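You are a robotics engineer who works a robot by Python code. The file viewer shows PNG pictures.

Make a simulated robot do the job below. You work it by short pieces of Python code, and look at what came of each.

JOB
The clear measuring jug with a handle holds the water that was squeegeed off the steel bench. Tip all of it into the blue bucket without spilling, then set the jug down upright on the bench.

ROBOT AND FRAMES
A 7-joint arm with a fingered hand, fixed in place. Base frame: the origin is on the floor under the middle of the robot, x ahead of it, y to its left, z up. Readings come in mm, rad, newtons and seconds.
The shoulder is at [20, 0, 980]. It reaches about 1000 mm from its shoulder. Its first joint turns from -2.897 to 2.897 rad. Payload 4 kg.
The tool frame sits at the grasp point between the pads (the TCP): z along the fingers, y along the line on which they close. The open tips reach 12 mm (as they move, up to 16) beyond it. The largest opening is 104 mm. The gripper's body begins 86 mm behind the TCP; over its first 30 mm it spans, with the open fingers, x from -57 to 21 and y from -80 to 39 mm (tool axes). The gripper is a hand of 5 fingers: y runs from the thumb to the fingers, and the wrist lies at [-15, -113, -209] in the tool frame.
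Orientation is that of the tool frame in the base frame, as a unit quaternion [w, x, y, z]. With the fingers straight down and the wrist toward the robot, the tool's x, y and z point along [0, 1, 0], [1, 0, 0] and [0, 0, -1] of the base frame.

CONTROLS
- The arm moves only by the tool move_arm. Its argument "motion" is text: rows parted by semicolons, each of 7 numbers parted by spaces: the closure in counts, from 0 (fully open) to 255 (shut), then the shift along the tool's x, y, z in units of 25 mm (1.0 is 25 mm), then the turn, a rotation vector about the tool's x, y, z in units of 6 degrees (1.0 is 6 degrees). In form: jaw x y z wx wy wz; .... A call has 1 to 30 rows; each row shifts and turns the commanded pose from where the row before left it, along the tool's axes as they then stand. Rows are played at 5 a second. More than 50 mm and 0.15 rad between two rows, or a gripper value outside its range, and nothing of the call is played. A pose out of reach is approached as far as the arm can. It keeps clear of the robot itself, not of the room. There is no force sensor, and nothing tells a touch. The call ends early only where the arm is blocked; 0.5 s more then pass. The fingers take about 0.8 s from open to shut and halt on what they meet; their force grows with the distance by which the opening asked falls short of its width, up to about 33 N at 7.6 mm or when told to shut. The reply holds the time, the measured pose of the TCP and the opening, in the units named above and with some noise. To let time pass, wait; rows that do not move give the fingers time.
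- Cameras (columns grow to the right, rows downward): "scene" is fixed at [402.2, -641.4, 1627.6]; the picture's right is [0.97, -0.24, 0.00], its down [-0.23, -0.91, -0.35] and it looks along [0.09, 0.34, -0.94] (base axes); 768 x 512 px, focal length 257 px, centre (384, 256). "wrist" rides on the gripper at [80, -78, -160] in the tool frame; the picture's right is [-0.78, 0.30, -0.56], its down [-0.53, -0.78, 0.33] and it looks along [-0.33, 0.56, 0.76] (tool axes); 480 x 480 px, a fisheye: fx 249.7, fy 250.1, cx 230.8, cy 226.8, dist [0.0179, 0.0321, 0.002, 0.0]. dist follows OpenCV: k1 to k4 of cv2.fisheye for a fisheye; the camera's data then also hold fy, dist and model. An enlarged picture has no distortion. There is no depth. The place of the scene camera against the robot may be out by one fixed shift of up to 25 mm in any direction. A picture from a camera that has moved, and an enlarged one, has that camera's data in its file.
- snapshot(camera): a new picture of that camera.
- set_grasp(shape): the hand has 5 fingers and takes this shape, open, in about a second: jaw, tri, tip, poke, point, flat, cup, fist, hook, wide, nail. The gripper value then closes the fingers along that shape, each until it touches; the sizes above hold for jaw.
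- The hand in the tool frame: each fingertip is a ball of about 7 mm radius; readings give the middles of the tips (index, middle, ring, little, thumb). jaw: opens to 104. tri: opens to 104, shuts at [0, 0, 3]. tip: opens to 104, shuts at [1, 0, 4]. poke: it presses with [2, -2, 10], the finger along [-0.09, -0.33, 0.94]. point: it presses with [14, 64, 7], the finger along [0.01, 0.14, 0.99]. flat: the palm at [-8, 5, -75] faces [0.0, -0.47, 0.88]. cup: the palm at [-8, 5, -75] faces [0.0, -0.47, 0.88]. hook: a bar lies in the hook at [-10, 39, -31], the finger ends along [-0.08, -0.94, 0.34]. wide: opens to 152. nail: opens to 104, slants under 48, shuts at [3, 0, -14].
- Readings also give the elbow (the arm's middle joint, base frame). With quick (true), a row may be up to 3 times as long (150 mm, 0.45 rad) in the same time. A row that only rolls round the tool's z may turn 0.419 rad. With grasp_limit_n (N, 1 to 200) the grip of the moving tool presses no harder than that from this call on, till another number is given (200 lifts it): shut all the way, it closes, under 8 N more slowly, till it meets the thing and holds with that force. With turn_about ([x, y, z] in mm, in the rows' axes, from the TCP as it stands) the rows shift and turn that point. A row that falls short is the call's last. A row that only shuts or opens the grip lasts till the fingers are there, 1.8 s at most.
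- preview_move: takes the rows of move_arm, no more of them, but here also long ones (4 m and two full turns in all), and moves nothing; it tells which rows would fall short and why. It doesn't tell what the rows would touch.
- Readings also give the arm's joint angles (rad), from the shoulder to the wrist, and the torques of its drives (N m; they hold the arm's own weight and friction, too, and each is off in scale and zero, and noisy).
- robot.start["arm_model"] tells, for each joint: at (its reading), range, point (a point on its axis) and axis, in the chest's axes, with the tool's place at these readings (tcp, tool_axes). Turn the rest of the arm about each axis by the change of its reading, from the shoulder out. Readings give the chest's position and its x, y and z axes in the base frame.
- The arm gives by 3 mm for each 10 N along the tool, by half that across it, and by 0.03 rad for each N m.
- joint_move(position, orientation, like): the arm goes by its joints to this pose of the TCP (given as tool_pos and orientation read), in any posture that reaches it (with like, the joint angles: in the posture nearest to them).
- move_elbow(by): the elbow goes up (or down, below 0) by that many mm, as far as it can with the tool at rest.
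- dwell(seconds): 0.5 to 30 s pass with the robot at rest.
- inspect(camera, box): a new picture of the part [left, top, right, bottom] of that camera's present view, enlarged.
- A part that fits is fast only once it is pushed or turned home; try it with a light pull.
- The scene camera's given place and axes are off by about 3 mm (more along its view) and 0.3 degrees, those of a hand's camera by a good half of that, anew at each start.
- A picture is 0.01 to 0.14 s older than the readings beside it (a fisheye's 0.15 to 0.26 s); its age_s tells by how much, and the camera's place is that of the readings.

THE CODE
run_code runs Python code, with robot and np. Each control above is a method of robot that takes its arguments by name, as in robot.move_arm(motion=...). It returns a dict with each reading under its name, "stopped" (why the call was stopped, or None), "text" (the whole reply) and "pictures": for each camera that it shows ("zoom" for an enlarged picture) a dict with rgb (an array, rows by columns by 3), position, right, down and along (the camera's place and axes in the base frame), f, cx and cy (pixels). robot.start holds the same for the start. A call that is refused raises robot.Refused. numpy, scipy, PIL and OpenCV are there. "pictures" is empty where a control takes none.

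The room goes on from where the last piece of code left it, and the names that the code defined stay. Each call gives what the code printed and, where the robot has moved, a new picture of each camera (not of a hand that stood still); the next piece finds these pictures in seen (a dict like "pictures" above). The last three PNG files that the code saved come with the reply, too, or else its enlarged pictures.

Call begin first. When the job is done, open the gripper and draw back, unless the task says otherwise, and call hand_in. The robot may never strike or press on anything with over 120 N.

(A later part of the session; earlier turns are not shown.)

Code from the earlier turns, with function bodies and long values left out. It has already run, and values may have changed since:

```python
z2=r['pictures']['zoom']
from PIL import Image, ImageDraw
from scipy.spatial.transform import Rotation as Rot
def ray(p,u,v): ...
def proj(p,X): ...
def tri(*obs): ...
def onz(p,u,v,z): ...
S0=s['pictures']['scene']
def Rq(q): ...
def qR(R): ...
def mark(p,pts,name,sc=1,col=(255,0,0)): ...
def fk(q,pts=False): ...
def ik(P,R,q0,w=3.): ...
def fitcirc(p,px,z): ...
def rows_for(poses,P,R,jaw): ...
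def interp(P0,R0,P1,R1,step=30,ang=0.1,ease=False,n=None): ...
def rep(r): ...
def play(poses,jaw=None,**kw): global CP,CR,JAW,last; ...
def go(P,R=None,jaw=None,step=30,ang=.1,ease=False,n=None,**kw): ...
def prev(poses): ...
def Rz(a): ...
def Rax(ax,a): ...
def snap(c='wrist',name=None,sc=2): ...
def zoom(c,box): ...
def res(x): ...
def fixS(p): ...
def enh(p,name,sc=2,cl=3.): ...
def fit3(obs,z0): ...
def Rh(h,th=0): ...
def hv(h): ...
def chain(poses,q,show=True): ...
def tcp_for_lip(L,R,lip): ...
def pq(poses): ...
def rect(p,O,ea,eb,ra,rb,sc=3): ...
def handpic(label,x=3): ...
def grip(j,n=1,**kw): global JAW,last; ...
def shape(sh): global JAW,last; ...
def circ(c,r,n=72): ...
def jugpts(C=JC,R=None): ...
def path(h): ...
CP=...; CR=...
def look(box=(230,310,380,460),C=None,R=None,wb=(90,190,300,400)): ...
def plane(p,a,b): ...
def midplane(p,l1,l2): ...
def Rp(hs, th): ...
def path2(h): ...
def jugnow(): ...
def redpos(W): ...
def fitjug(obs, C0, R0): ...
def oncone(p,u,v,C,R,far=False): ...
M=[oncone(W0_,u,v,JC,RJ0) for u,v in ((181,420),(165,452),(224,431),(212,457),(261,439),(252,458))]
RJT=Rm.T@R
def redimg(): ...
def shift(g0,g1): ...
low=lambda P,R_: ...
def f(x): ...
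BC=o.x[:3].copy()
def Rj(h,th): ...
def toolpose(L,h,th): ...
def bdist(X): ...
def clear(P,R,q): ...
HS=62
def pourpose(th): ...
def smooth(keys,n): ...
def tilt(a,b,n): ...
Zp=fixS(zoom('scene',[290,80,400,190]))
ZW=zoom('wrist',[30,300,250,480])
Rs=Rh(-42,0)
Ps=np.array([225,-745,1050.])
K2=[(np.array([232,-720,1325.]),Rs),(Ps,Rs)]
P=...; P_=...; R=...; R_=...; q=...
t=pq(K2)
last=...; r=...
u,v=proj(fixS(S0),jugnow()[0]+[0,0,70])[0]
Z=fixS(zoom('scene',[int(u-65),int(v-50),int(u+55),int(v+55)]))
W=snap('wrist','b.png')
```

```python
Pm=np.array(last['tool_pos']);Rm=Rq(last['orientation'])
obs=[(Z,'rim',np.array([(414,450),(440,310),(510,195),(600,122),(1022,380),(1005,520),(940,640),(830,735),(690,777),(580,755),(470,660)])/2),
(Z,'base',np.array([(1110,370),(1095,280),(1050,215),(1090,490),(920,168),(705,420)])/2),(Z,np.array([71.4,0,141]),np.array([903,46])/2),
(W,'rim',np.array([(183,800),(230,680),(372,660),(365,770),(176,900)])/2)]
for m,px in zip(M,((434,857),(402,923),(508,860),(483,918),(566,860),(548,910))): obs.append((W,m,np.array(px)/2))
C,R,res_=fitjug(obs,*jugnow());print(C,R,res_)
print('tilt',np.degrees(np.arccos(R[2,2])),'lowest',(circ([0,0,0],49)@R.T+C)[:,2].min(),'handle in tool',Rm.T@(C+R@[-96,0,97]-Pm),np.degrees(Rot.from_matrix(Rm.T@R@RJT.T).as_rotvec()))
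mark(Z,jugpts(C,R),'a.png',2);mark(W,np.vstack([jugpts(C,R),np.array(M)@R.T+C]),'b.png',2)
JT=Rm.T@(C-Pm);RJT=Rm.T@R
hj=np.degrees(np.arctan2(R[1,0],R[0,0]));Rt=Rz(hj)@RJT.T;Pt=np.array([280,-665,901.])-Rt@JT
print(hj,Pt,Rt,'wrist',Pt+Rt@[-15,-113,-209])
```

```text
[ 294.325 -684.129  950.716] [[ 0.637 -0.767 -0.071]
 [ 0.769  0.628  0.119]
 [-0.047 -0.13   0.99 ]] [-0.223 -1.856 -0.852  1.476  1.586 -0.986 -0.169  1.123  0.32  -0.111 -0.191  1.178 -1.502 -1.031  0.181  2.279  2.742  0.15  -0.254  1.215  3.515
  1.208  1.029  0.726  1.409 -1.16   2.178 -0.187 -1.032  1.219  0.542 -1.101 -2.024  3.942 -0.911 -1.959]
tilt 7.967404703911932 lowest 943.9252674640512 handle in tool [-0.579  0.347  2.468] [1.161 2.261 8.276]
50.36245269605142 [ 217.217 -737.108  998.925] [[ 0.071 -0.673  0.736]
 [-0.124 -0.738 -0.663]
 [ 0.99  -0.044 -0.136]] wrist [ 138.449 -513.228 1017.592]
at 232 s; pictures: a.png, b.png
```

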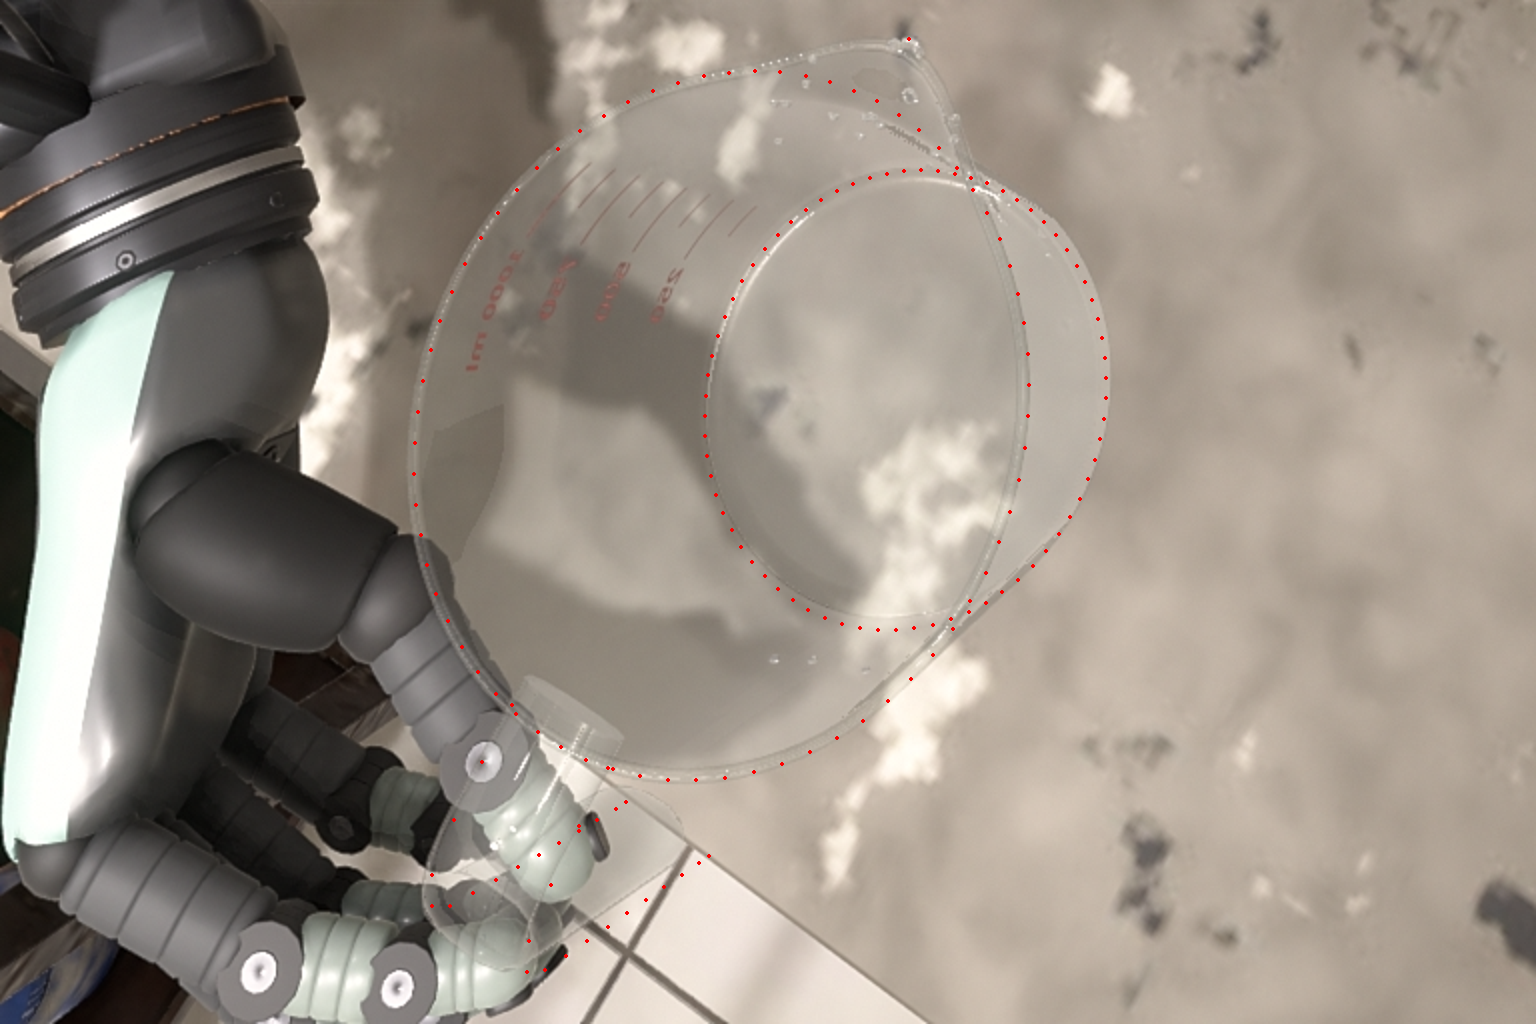

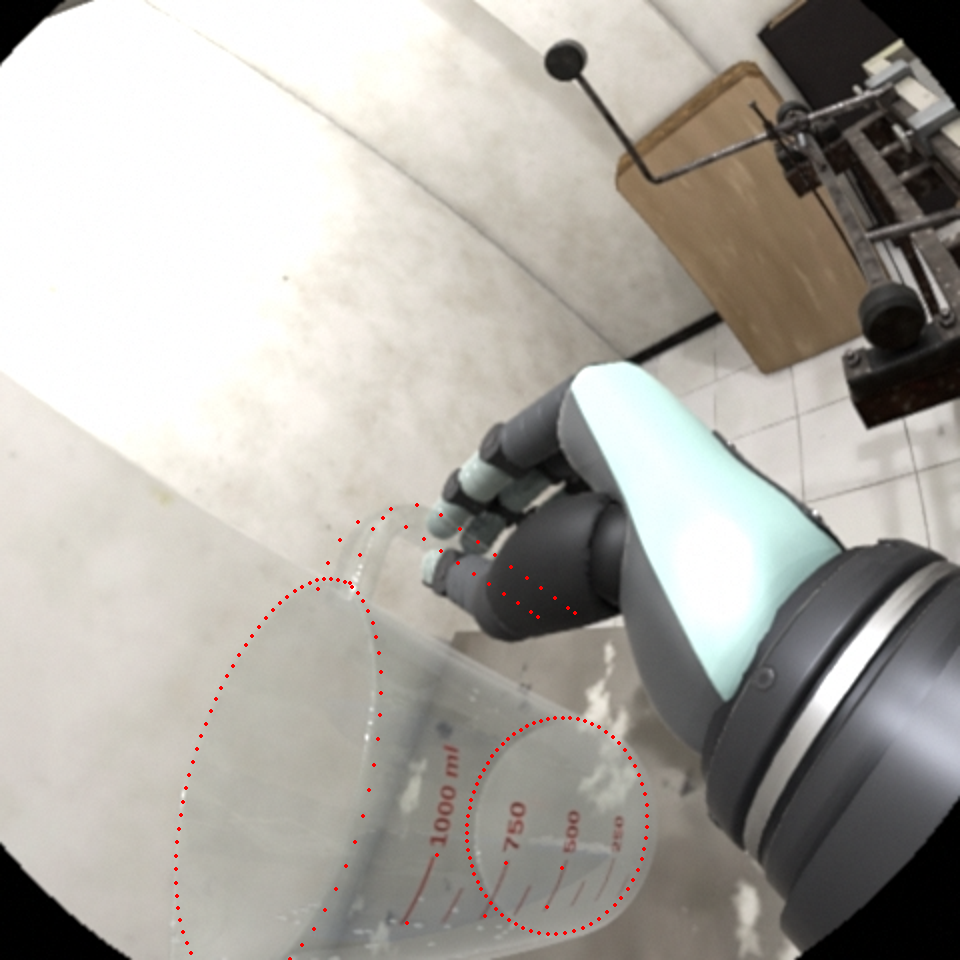

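```python
Pt=np.array([285,-655,901.])-Rt@JT
go(Pt+[0,0,10],Rt,ease=True,n=12)
p0,g0=redimg()
for dz in (5,2,0,-1.5):
    go(Pt+[0,0,dz],Rt,n=3);p1,g1=redimg();print('   dz',dz,shift(g0,g1))
Z=fixS(zoom('scene',[262,330,382,440]));mark(Z,jugpts(*jugnow()),'a.png',2)
W=snap('wrist');mark(W,jugpts(*jugnow()),'b.png',2)
```

```text
t 234.3 P [ 221.5 -726.6 1007.7] err [-0.717  0.508 -1.225] rot [-0.078 -0.125 -0.346] w 2.7 stopped None
 q [-1.023, -1.187, -1.817, 1.635, 0.325, -0.801, 0.176] tq [-0.97, 22.8, 8.56, -4.42, -1.06, -0.32, 0.13] elbow [-163.2, -303.0, 1122.0]
t 235.2 P [ 220.8 -726.6 1003.6] err [-1.418  0.508 -0.326] rot [-0.078 -0.125 -0.346] w 2.7 stopped None
 q [-1.023, -1.197, -1.82, 1.637, 0.309, -0.805, 0.182] tq [-0.62, 21.99, 8.66, -4.26, -1.25, -0.44, 0.23] elbow [-161.8, -301.0, 1120.0]
   dz 5 [-0.33  0.26  0.04  0.99]
t 236.3 P [ 221.2 -726.8  999.7] err [-1.019  0.308 -1.225] rot [-0.078 -0.125 -0.346] w 2.7 stopped None
 q [-1.023, -1.204, -1.822, 1.641, 0.3, -0.81, 0.187] tq [-0.87, 21.84, 8.88, -4.46, -1.23, -0.46, 0.17] elbow [-165.8, -303.2, 1115.5]
   dz 2 [-0.64  0.51  0.03  0.99]
t 237.2 P [ 220.4 -726.7  998.6] err [-1.818  0.409 -0.324] rot [-0.078 -0.125 -0.346] w 2.0 stopped None
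 q [-1.025, -1.206, -1.824, 1.637, 0.298, -0.808, 0.185] tq [-0.62, 21.81, 8.89, -4.31, -1.25, -0.39, 0.19] elbow [-165.8, -303.2, 1115.5]
   dz 0 [-13.62   4.17   0.95   0.89]
t 237.9 P [ 222.4 -727.9  998.3] err [ 0.181 -0.792  0.874] rot [-0.056 -0.308 -0.283] w 1.9 stopped None
 q [-1.023, -1.208, -1.824, 1.641, 0.297, -0.812, 0.188] tq [-0.75, 21.33, 8.38, -3.55, -1.12, -0.23, 0.05] elbow [-165.9, -303.5, 1113.9]
   dz -1.5 [-7.36  1.68  0.09  0.93]
at 238 s; pictures: scene, wrist, a.png, b.png
```

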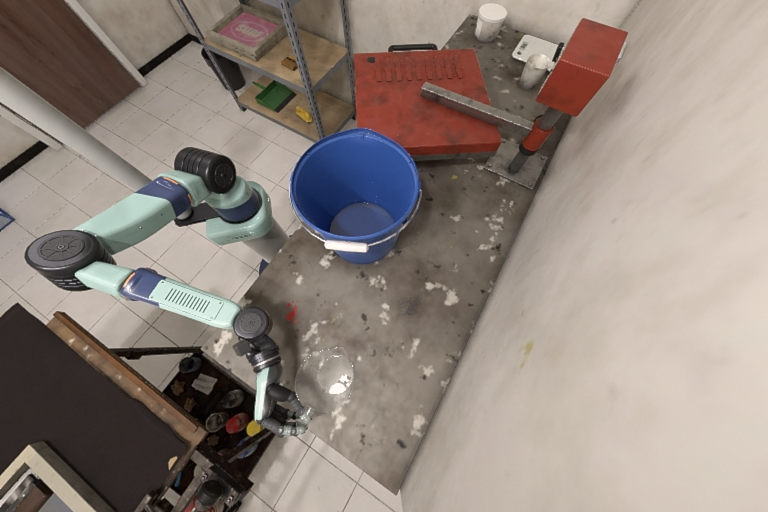

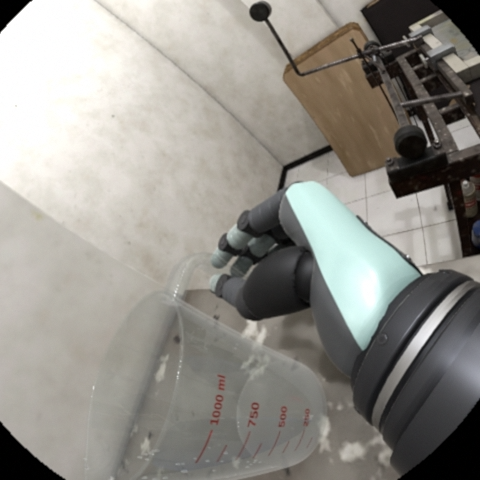

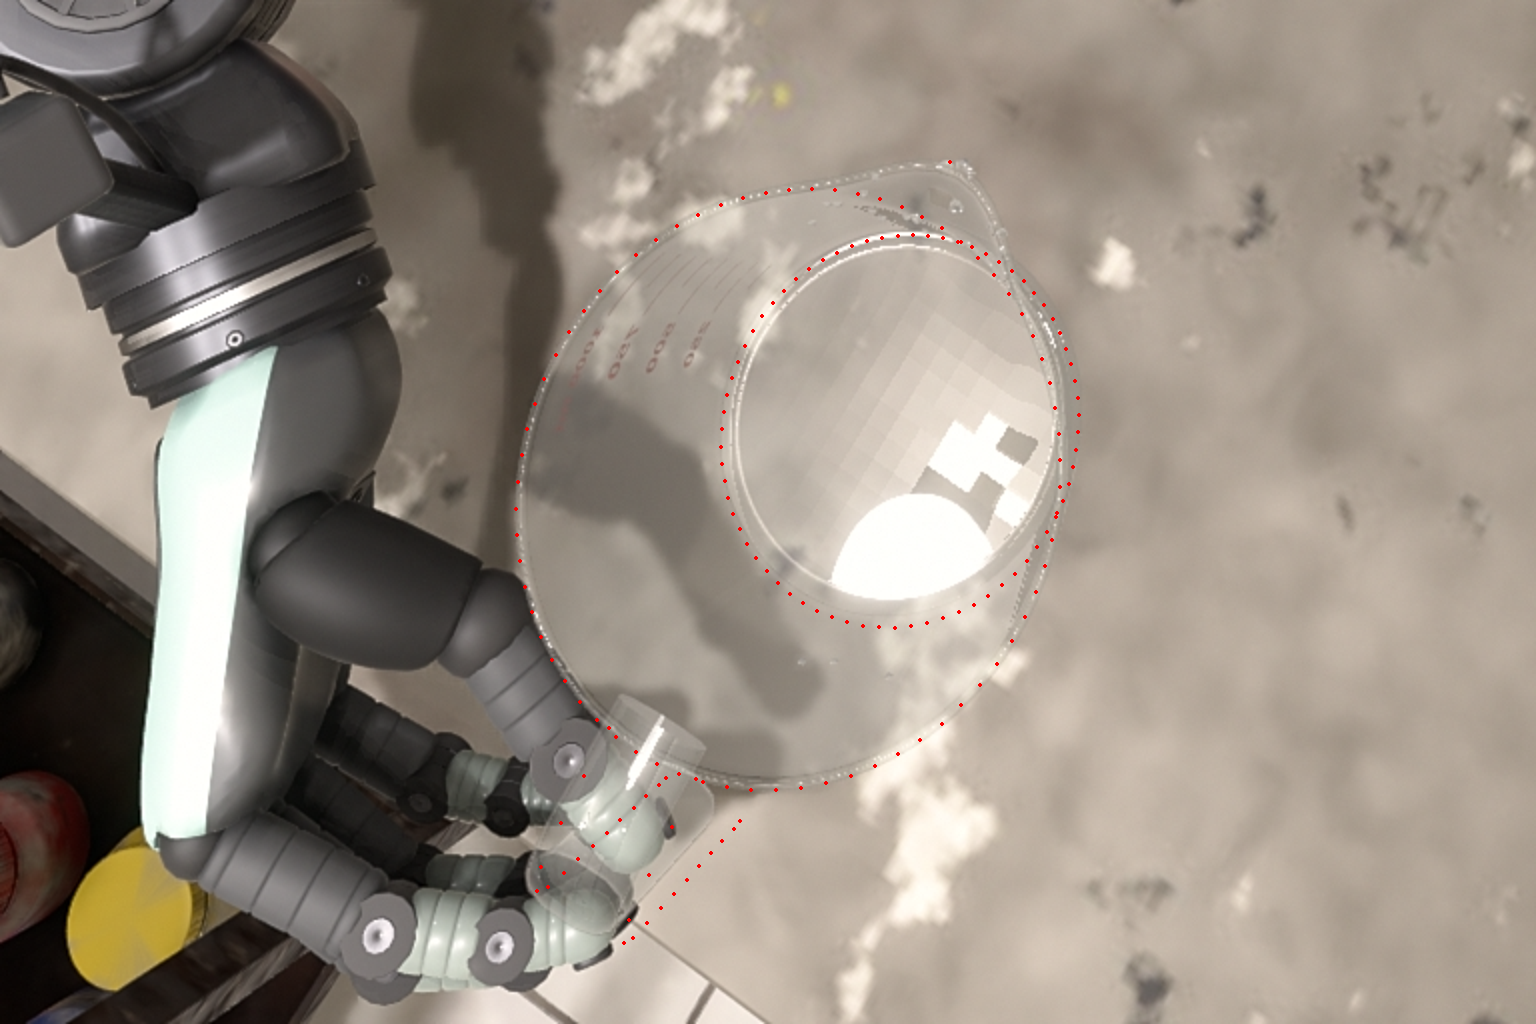

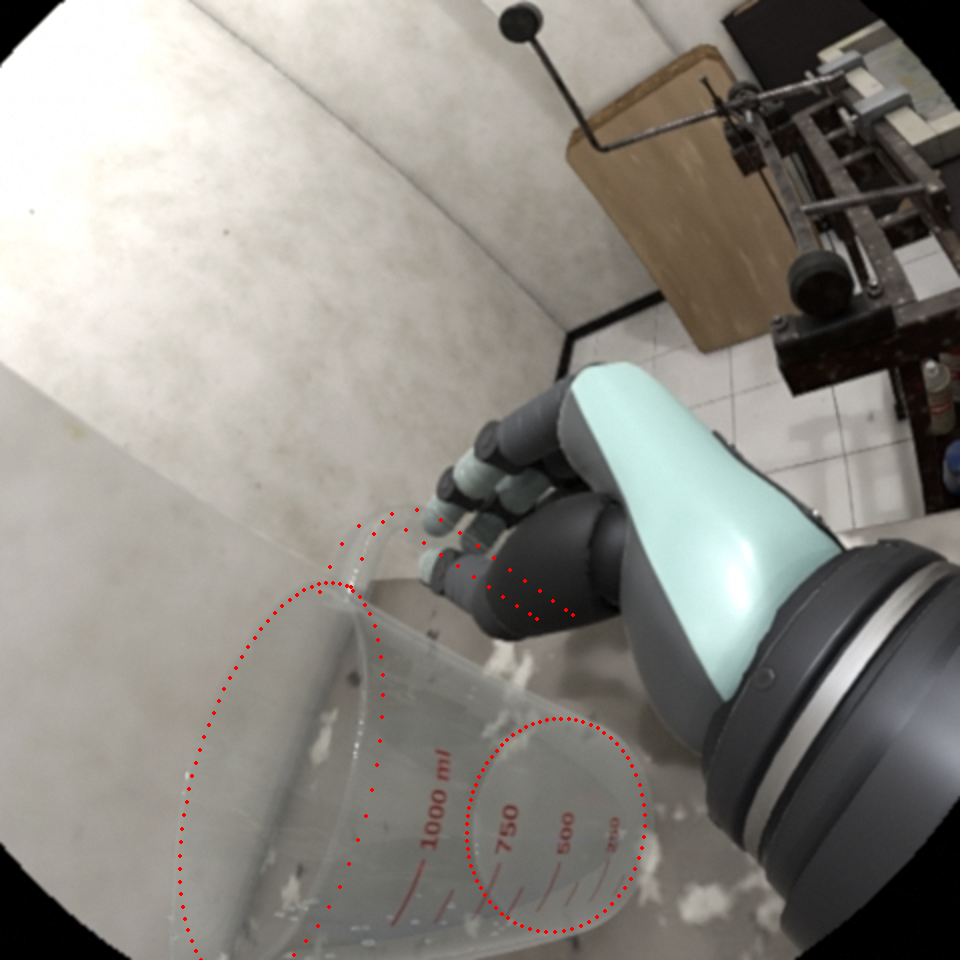

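```python
grip(255,2,grasp_limit_n=10);grip(228,2);grip(212,2);grip(188,2);r=robot.dwell(seconds=1);last=r
Z=fixS(zoom('scene',[262,330,382,440]));mark(Z,jugpts(*jugnow()),'a.png',2)
ZW=zoom('wrist',[160,215,280,335]);enh(ZW,'b.png',2,2.)
```

```text
255 3.5 [[6.8, 8.6, 4.5], [-11.6, 10.0, 5.0], [-26.6, 9.7, -1.1], [-41.8, 5.8, -12.8], [0.7, -10.9, 3.0]]
228 11.5 [[5.5, 11.8, 4.6], [-11.4, 13.2, 4.3], [-26.8, 13.8, -0.3], [-41.8, 14.1, -12.8], [0.3, -14.3, 3.3]]
212 16.8 [[6.2, 16.3, 4.3], [-11.2, 16.6, 4.1], [-27.0, 16.0, -0.6], [-42.1, 18.1, -12.9], [0.5, -17.6, 2.5]]
188 26.1 [[6.0, 21.6, 4.4], [-10.4, 21.5, 4.4], [-27.4, 21.2, -0.2], [-42.0, 22.7, -11.5], [0.9, -20.9, 3.7]]
at 243 s; pictures: scene, wrist, a.png, b.png
```

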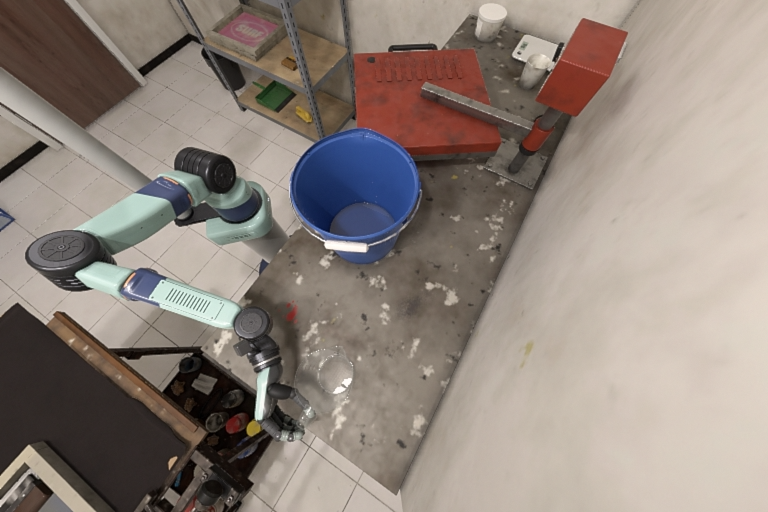

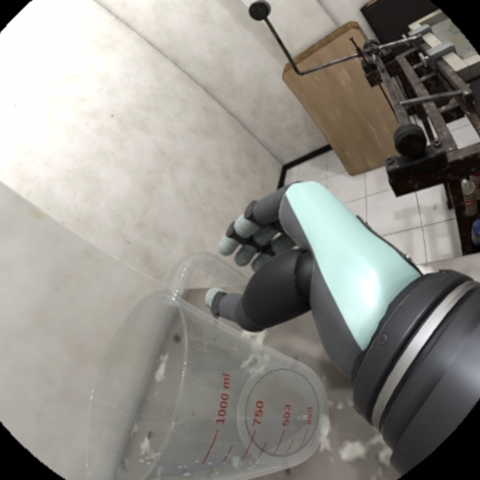

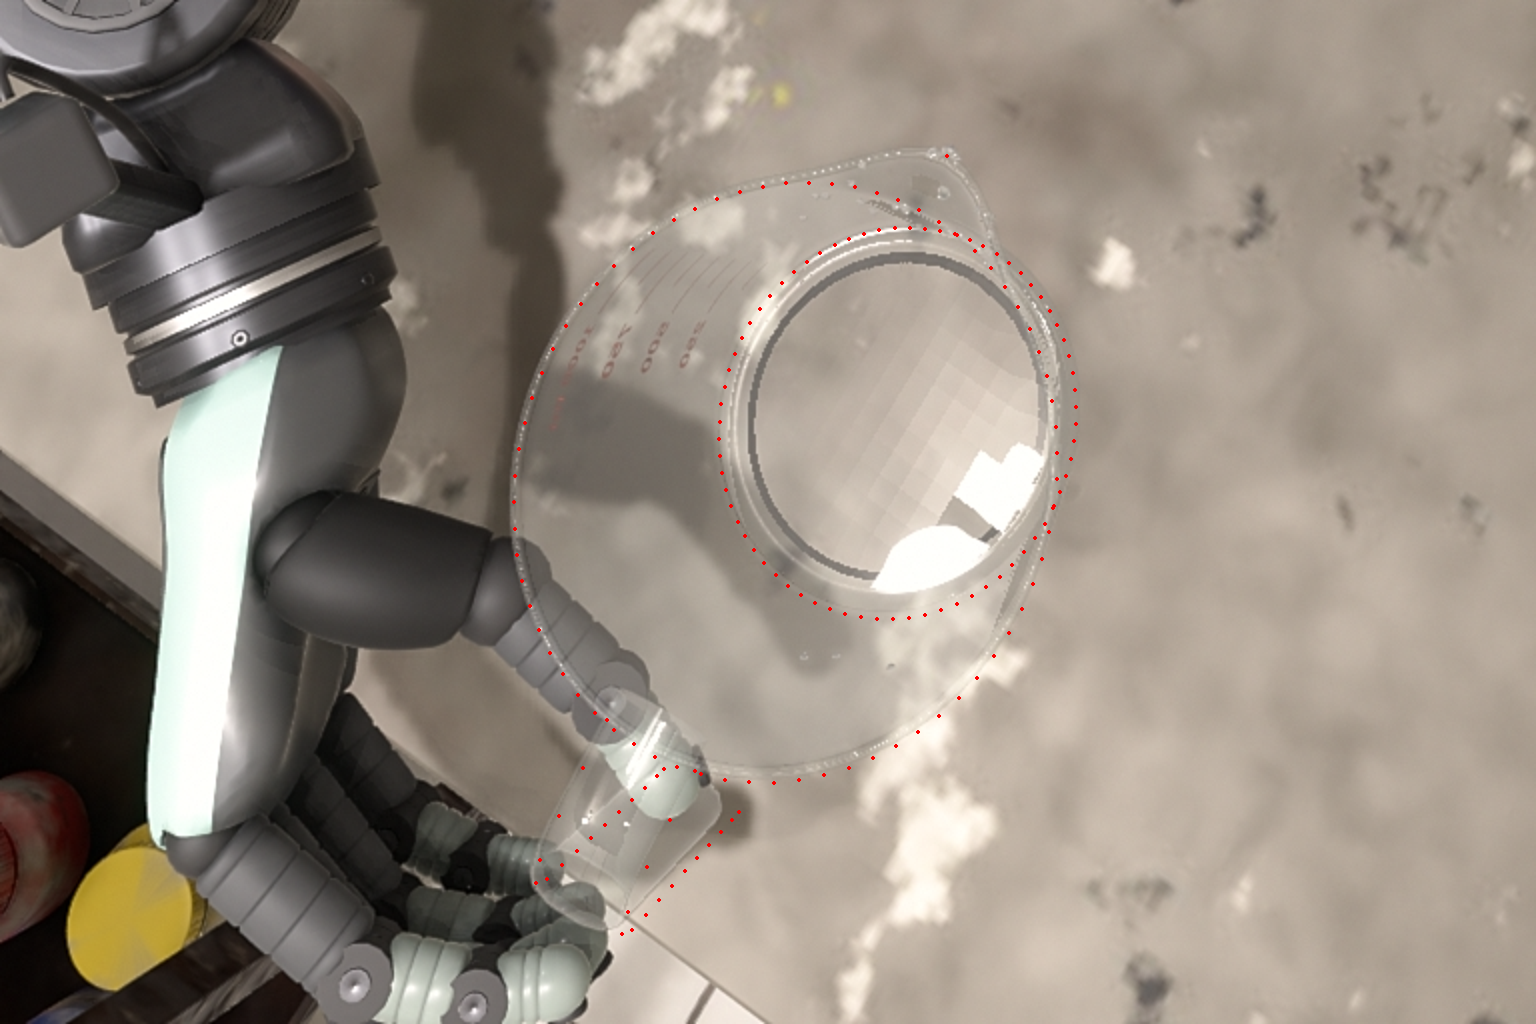

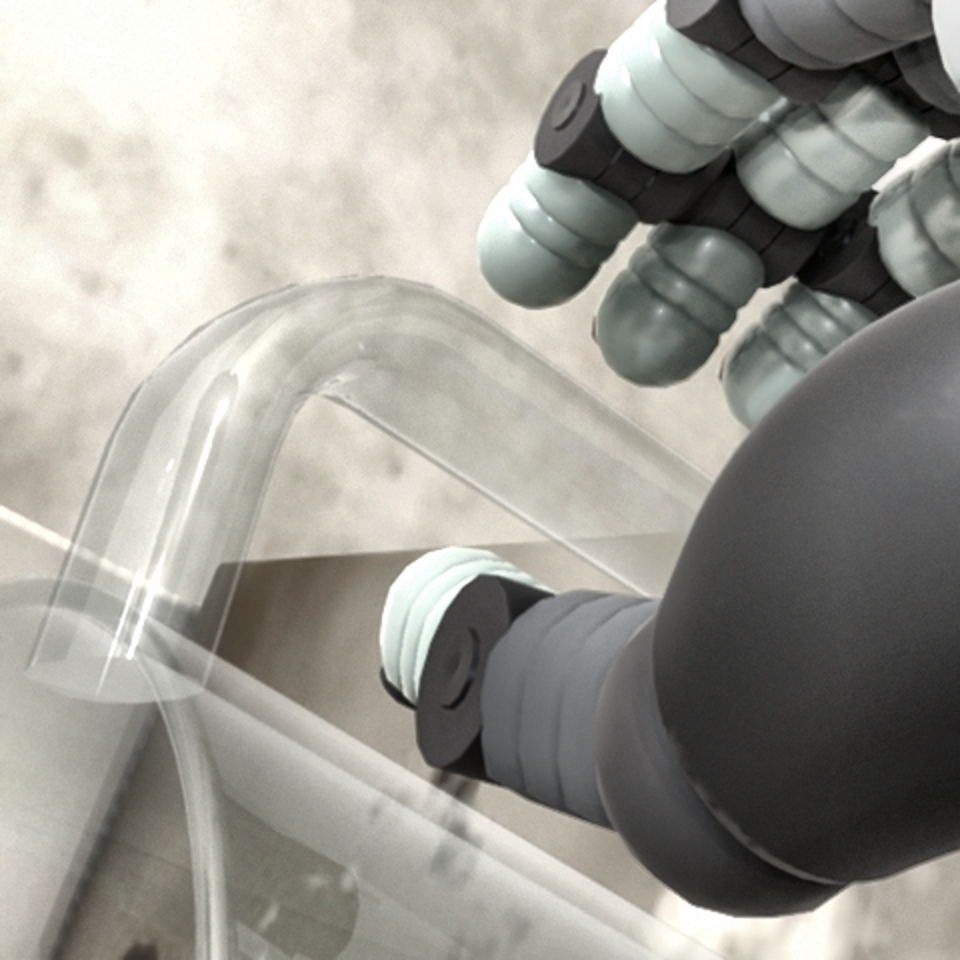

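```python
back=-CR[:,2].copy();back[2]=0;back/=np.linalg.norm(back)
go(CP+back*90,CR,ease=True,n=14)
go(CP+back*20+[0,0,200],CR,ease=True,n=14)
grip(0,3,grasp_limit_n=200);r=robot.dwell(seconds=2);last=r
Z=fixS(zoom('scene',[280,330,380,430]));mark(Z,jugpts(np.array([285,-654,901.]),Rz(51)),'a.png',2)
Zf=fixS(zoom('scene',[190,100,530,480]));Image.fromarray(Zf['rgb']).resize((1536,1024),Image.BICUBIC).save('b.png')
Zk=fixS(zoom('scene',[270,110,440,280]));Image.fromarray(np.vstack([z2['rgb'],Zk['rgb']])).save('c.png')
```

```text
t 245.8 P [ 154.1 -667.6  996.9] err [-1.269 -0.75  -0.525] rot [ 0.128 -0.287 -0.317] w 26.3 stopped None
 q [-0.784, -1.161, -1.78, 1.883, 0.239, -0.813, 0.255] tq [-0.3, 19.33, 8.08, -3.58, -1.15, -0.41, 0.0] elbow [-226.6, -247.1, 1133.1]
t 248.9 P [ 141.3 -654.5 1197.3] err [ 0.787 -1.041 -0.126] rot [ 0.2   -0.328 -0.188] w 26.3 stopped None
 q [-0.621, -0.672, -1.627, 1.733, 0.88, -0.492, 0.044] tq [-0.11, 14.34, 6.1, -7.77, -0.85, -0.2, 0.04] elbow [-170.0, -136.8, 1276.1]
0 98.1 [[6.3, 56.3, 4.3], [-11.2, 58.8, 4.2], [-28.0, 59.6, 0.2], [-43.9, 57.3, -17.8], [-0.8, -59.7, 1.0]]
at 257 s; pictures: scene, wrist, a.png, b.png, c.png
```

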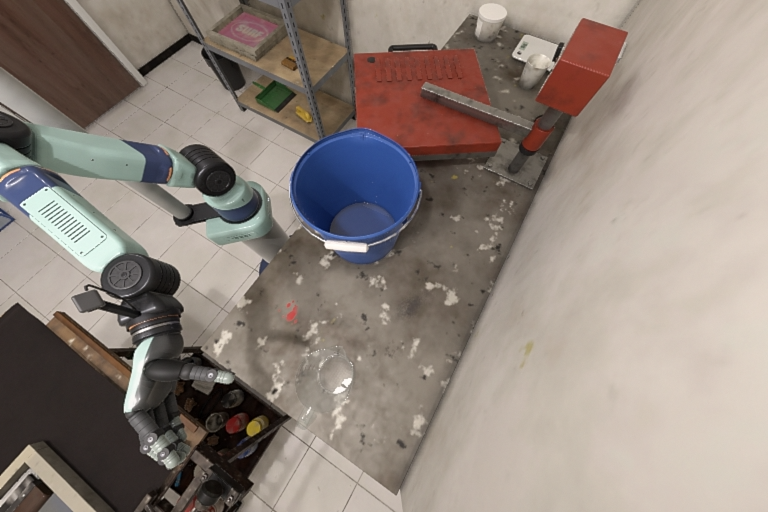

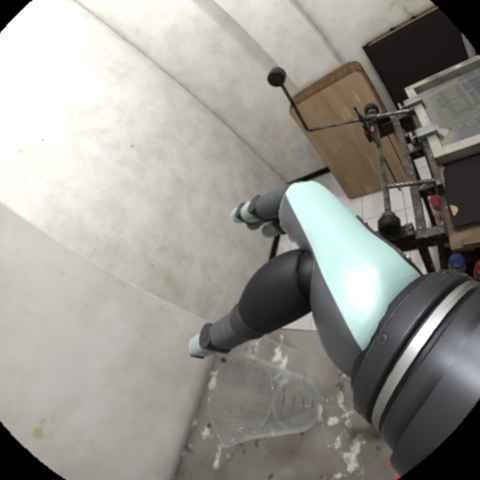

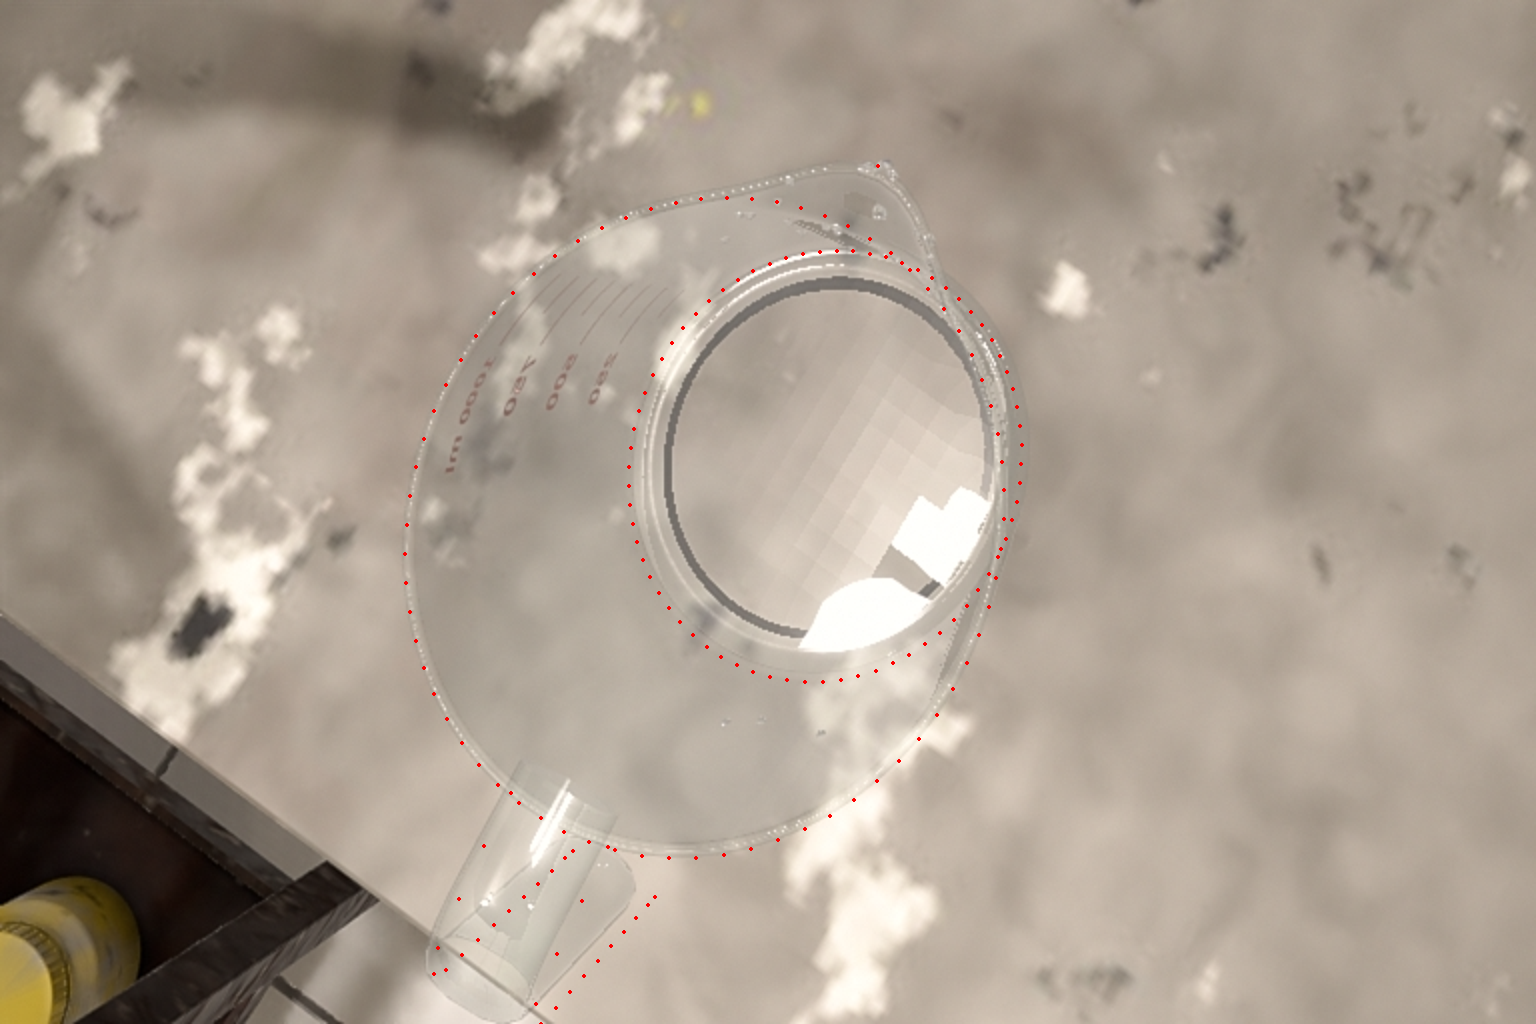

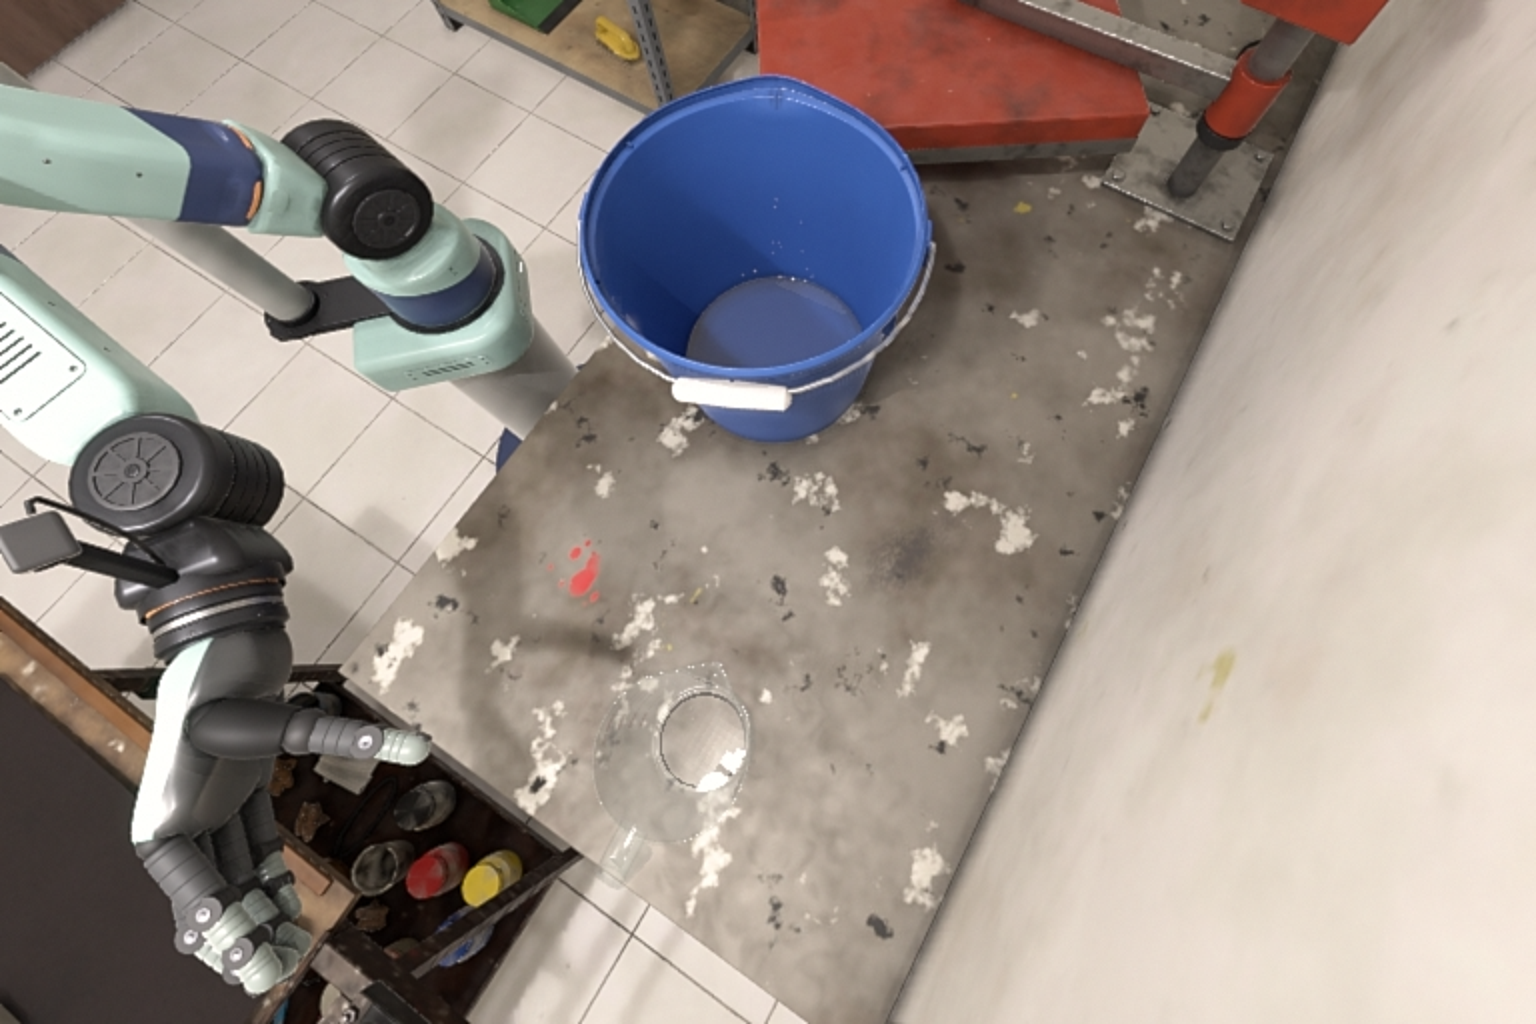

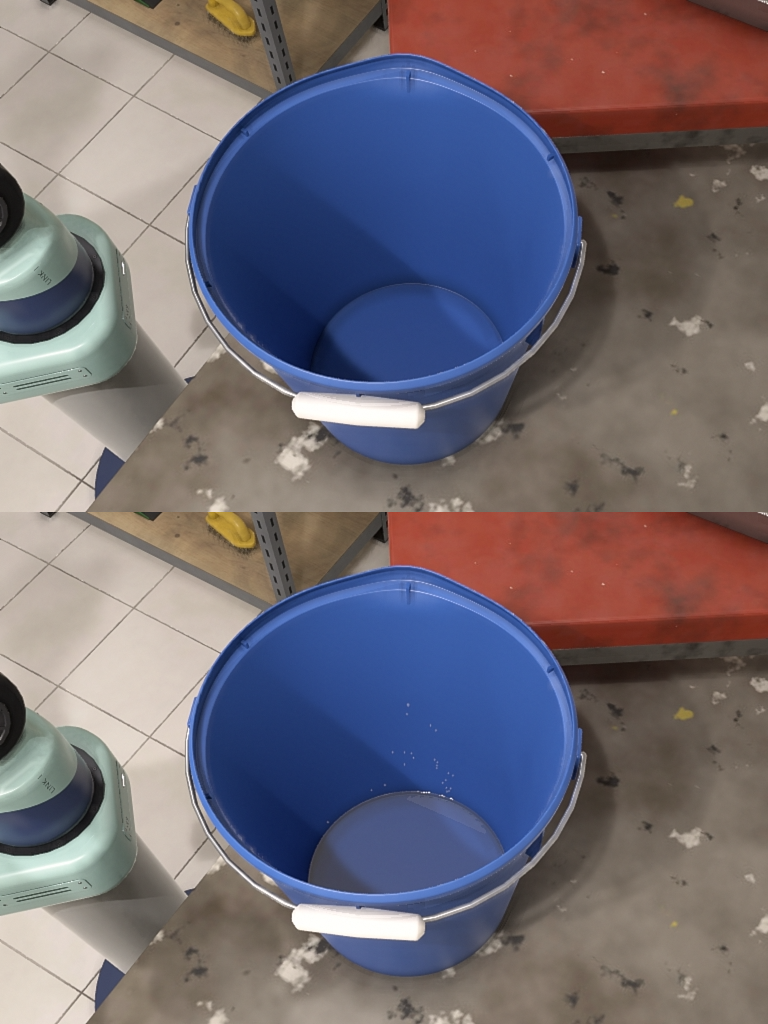

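Request:
hand_in()

```text
Handed in.
```

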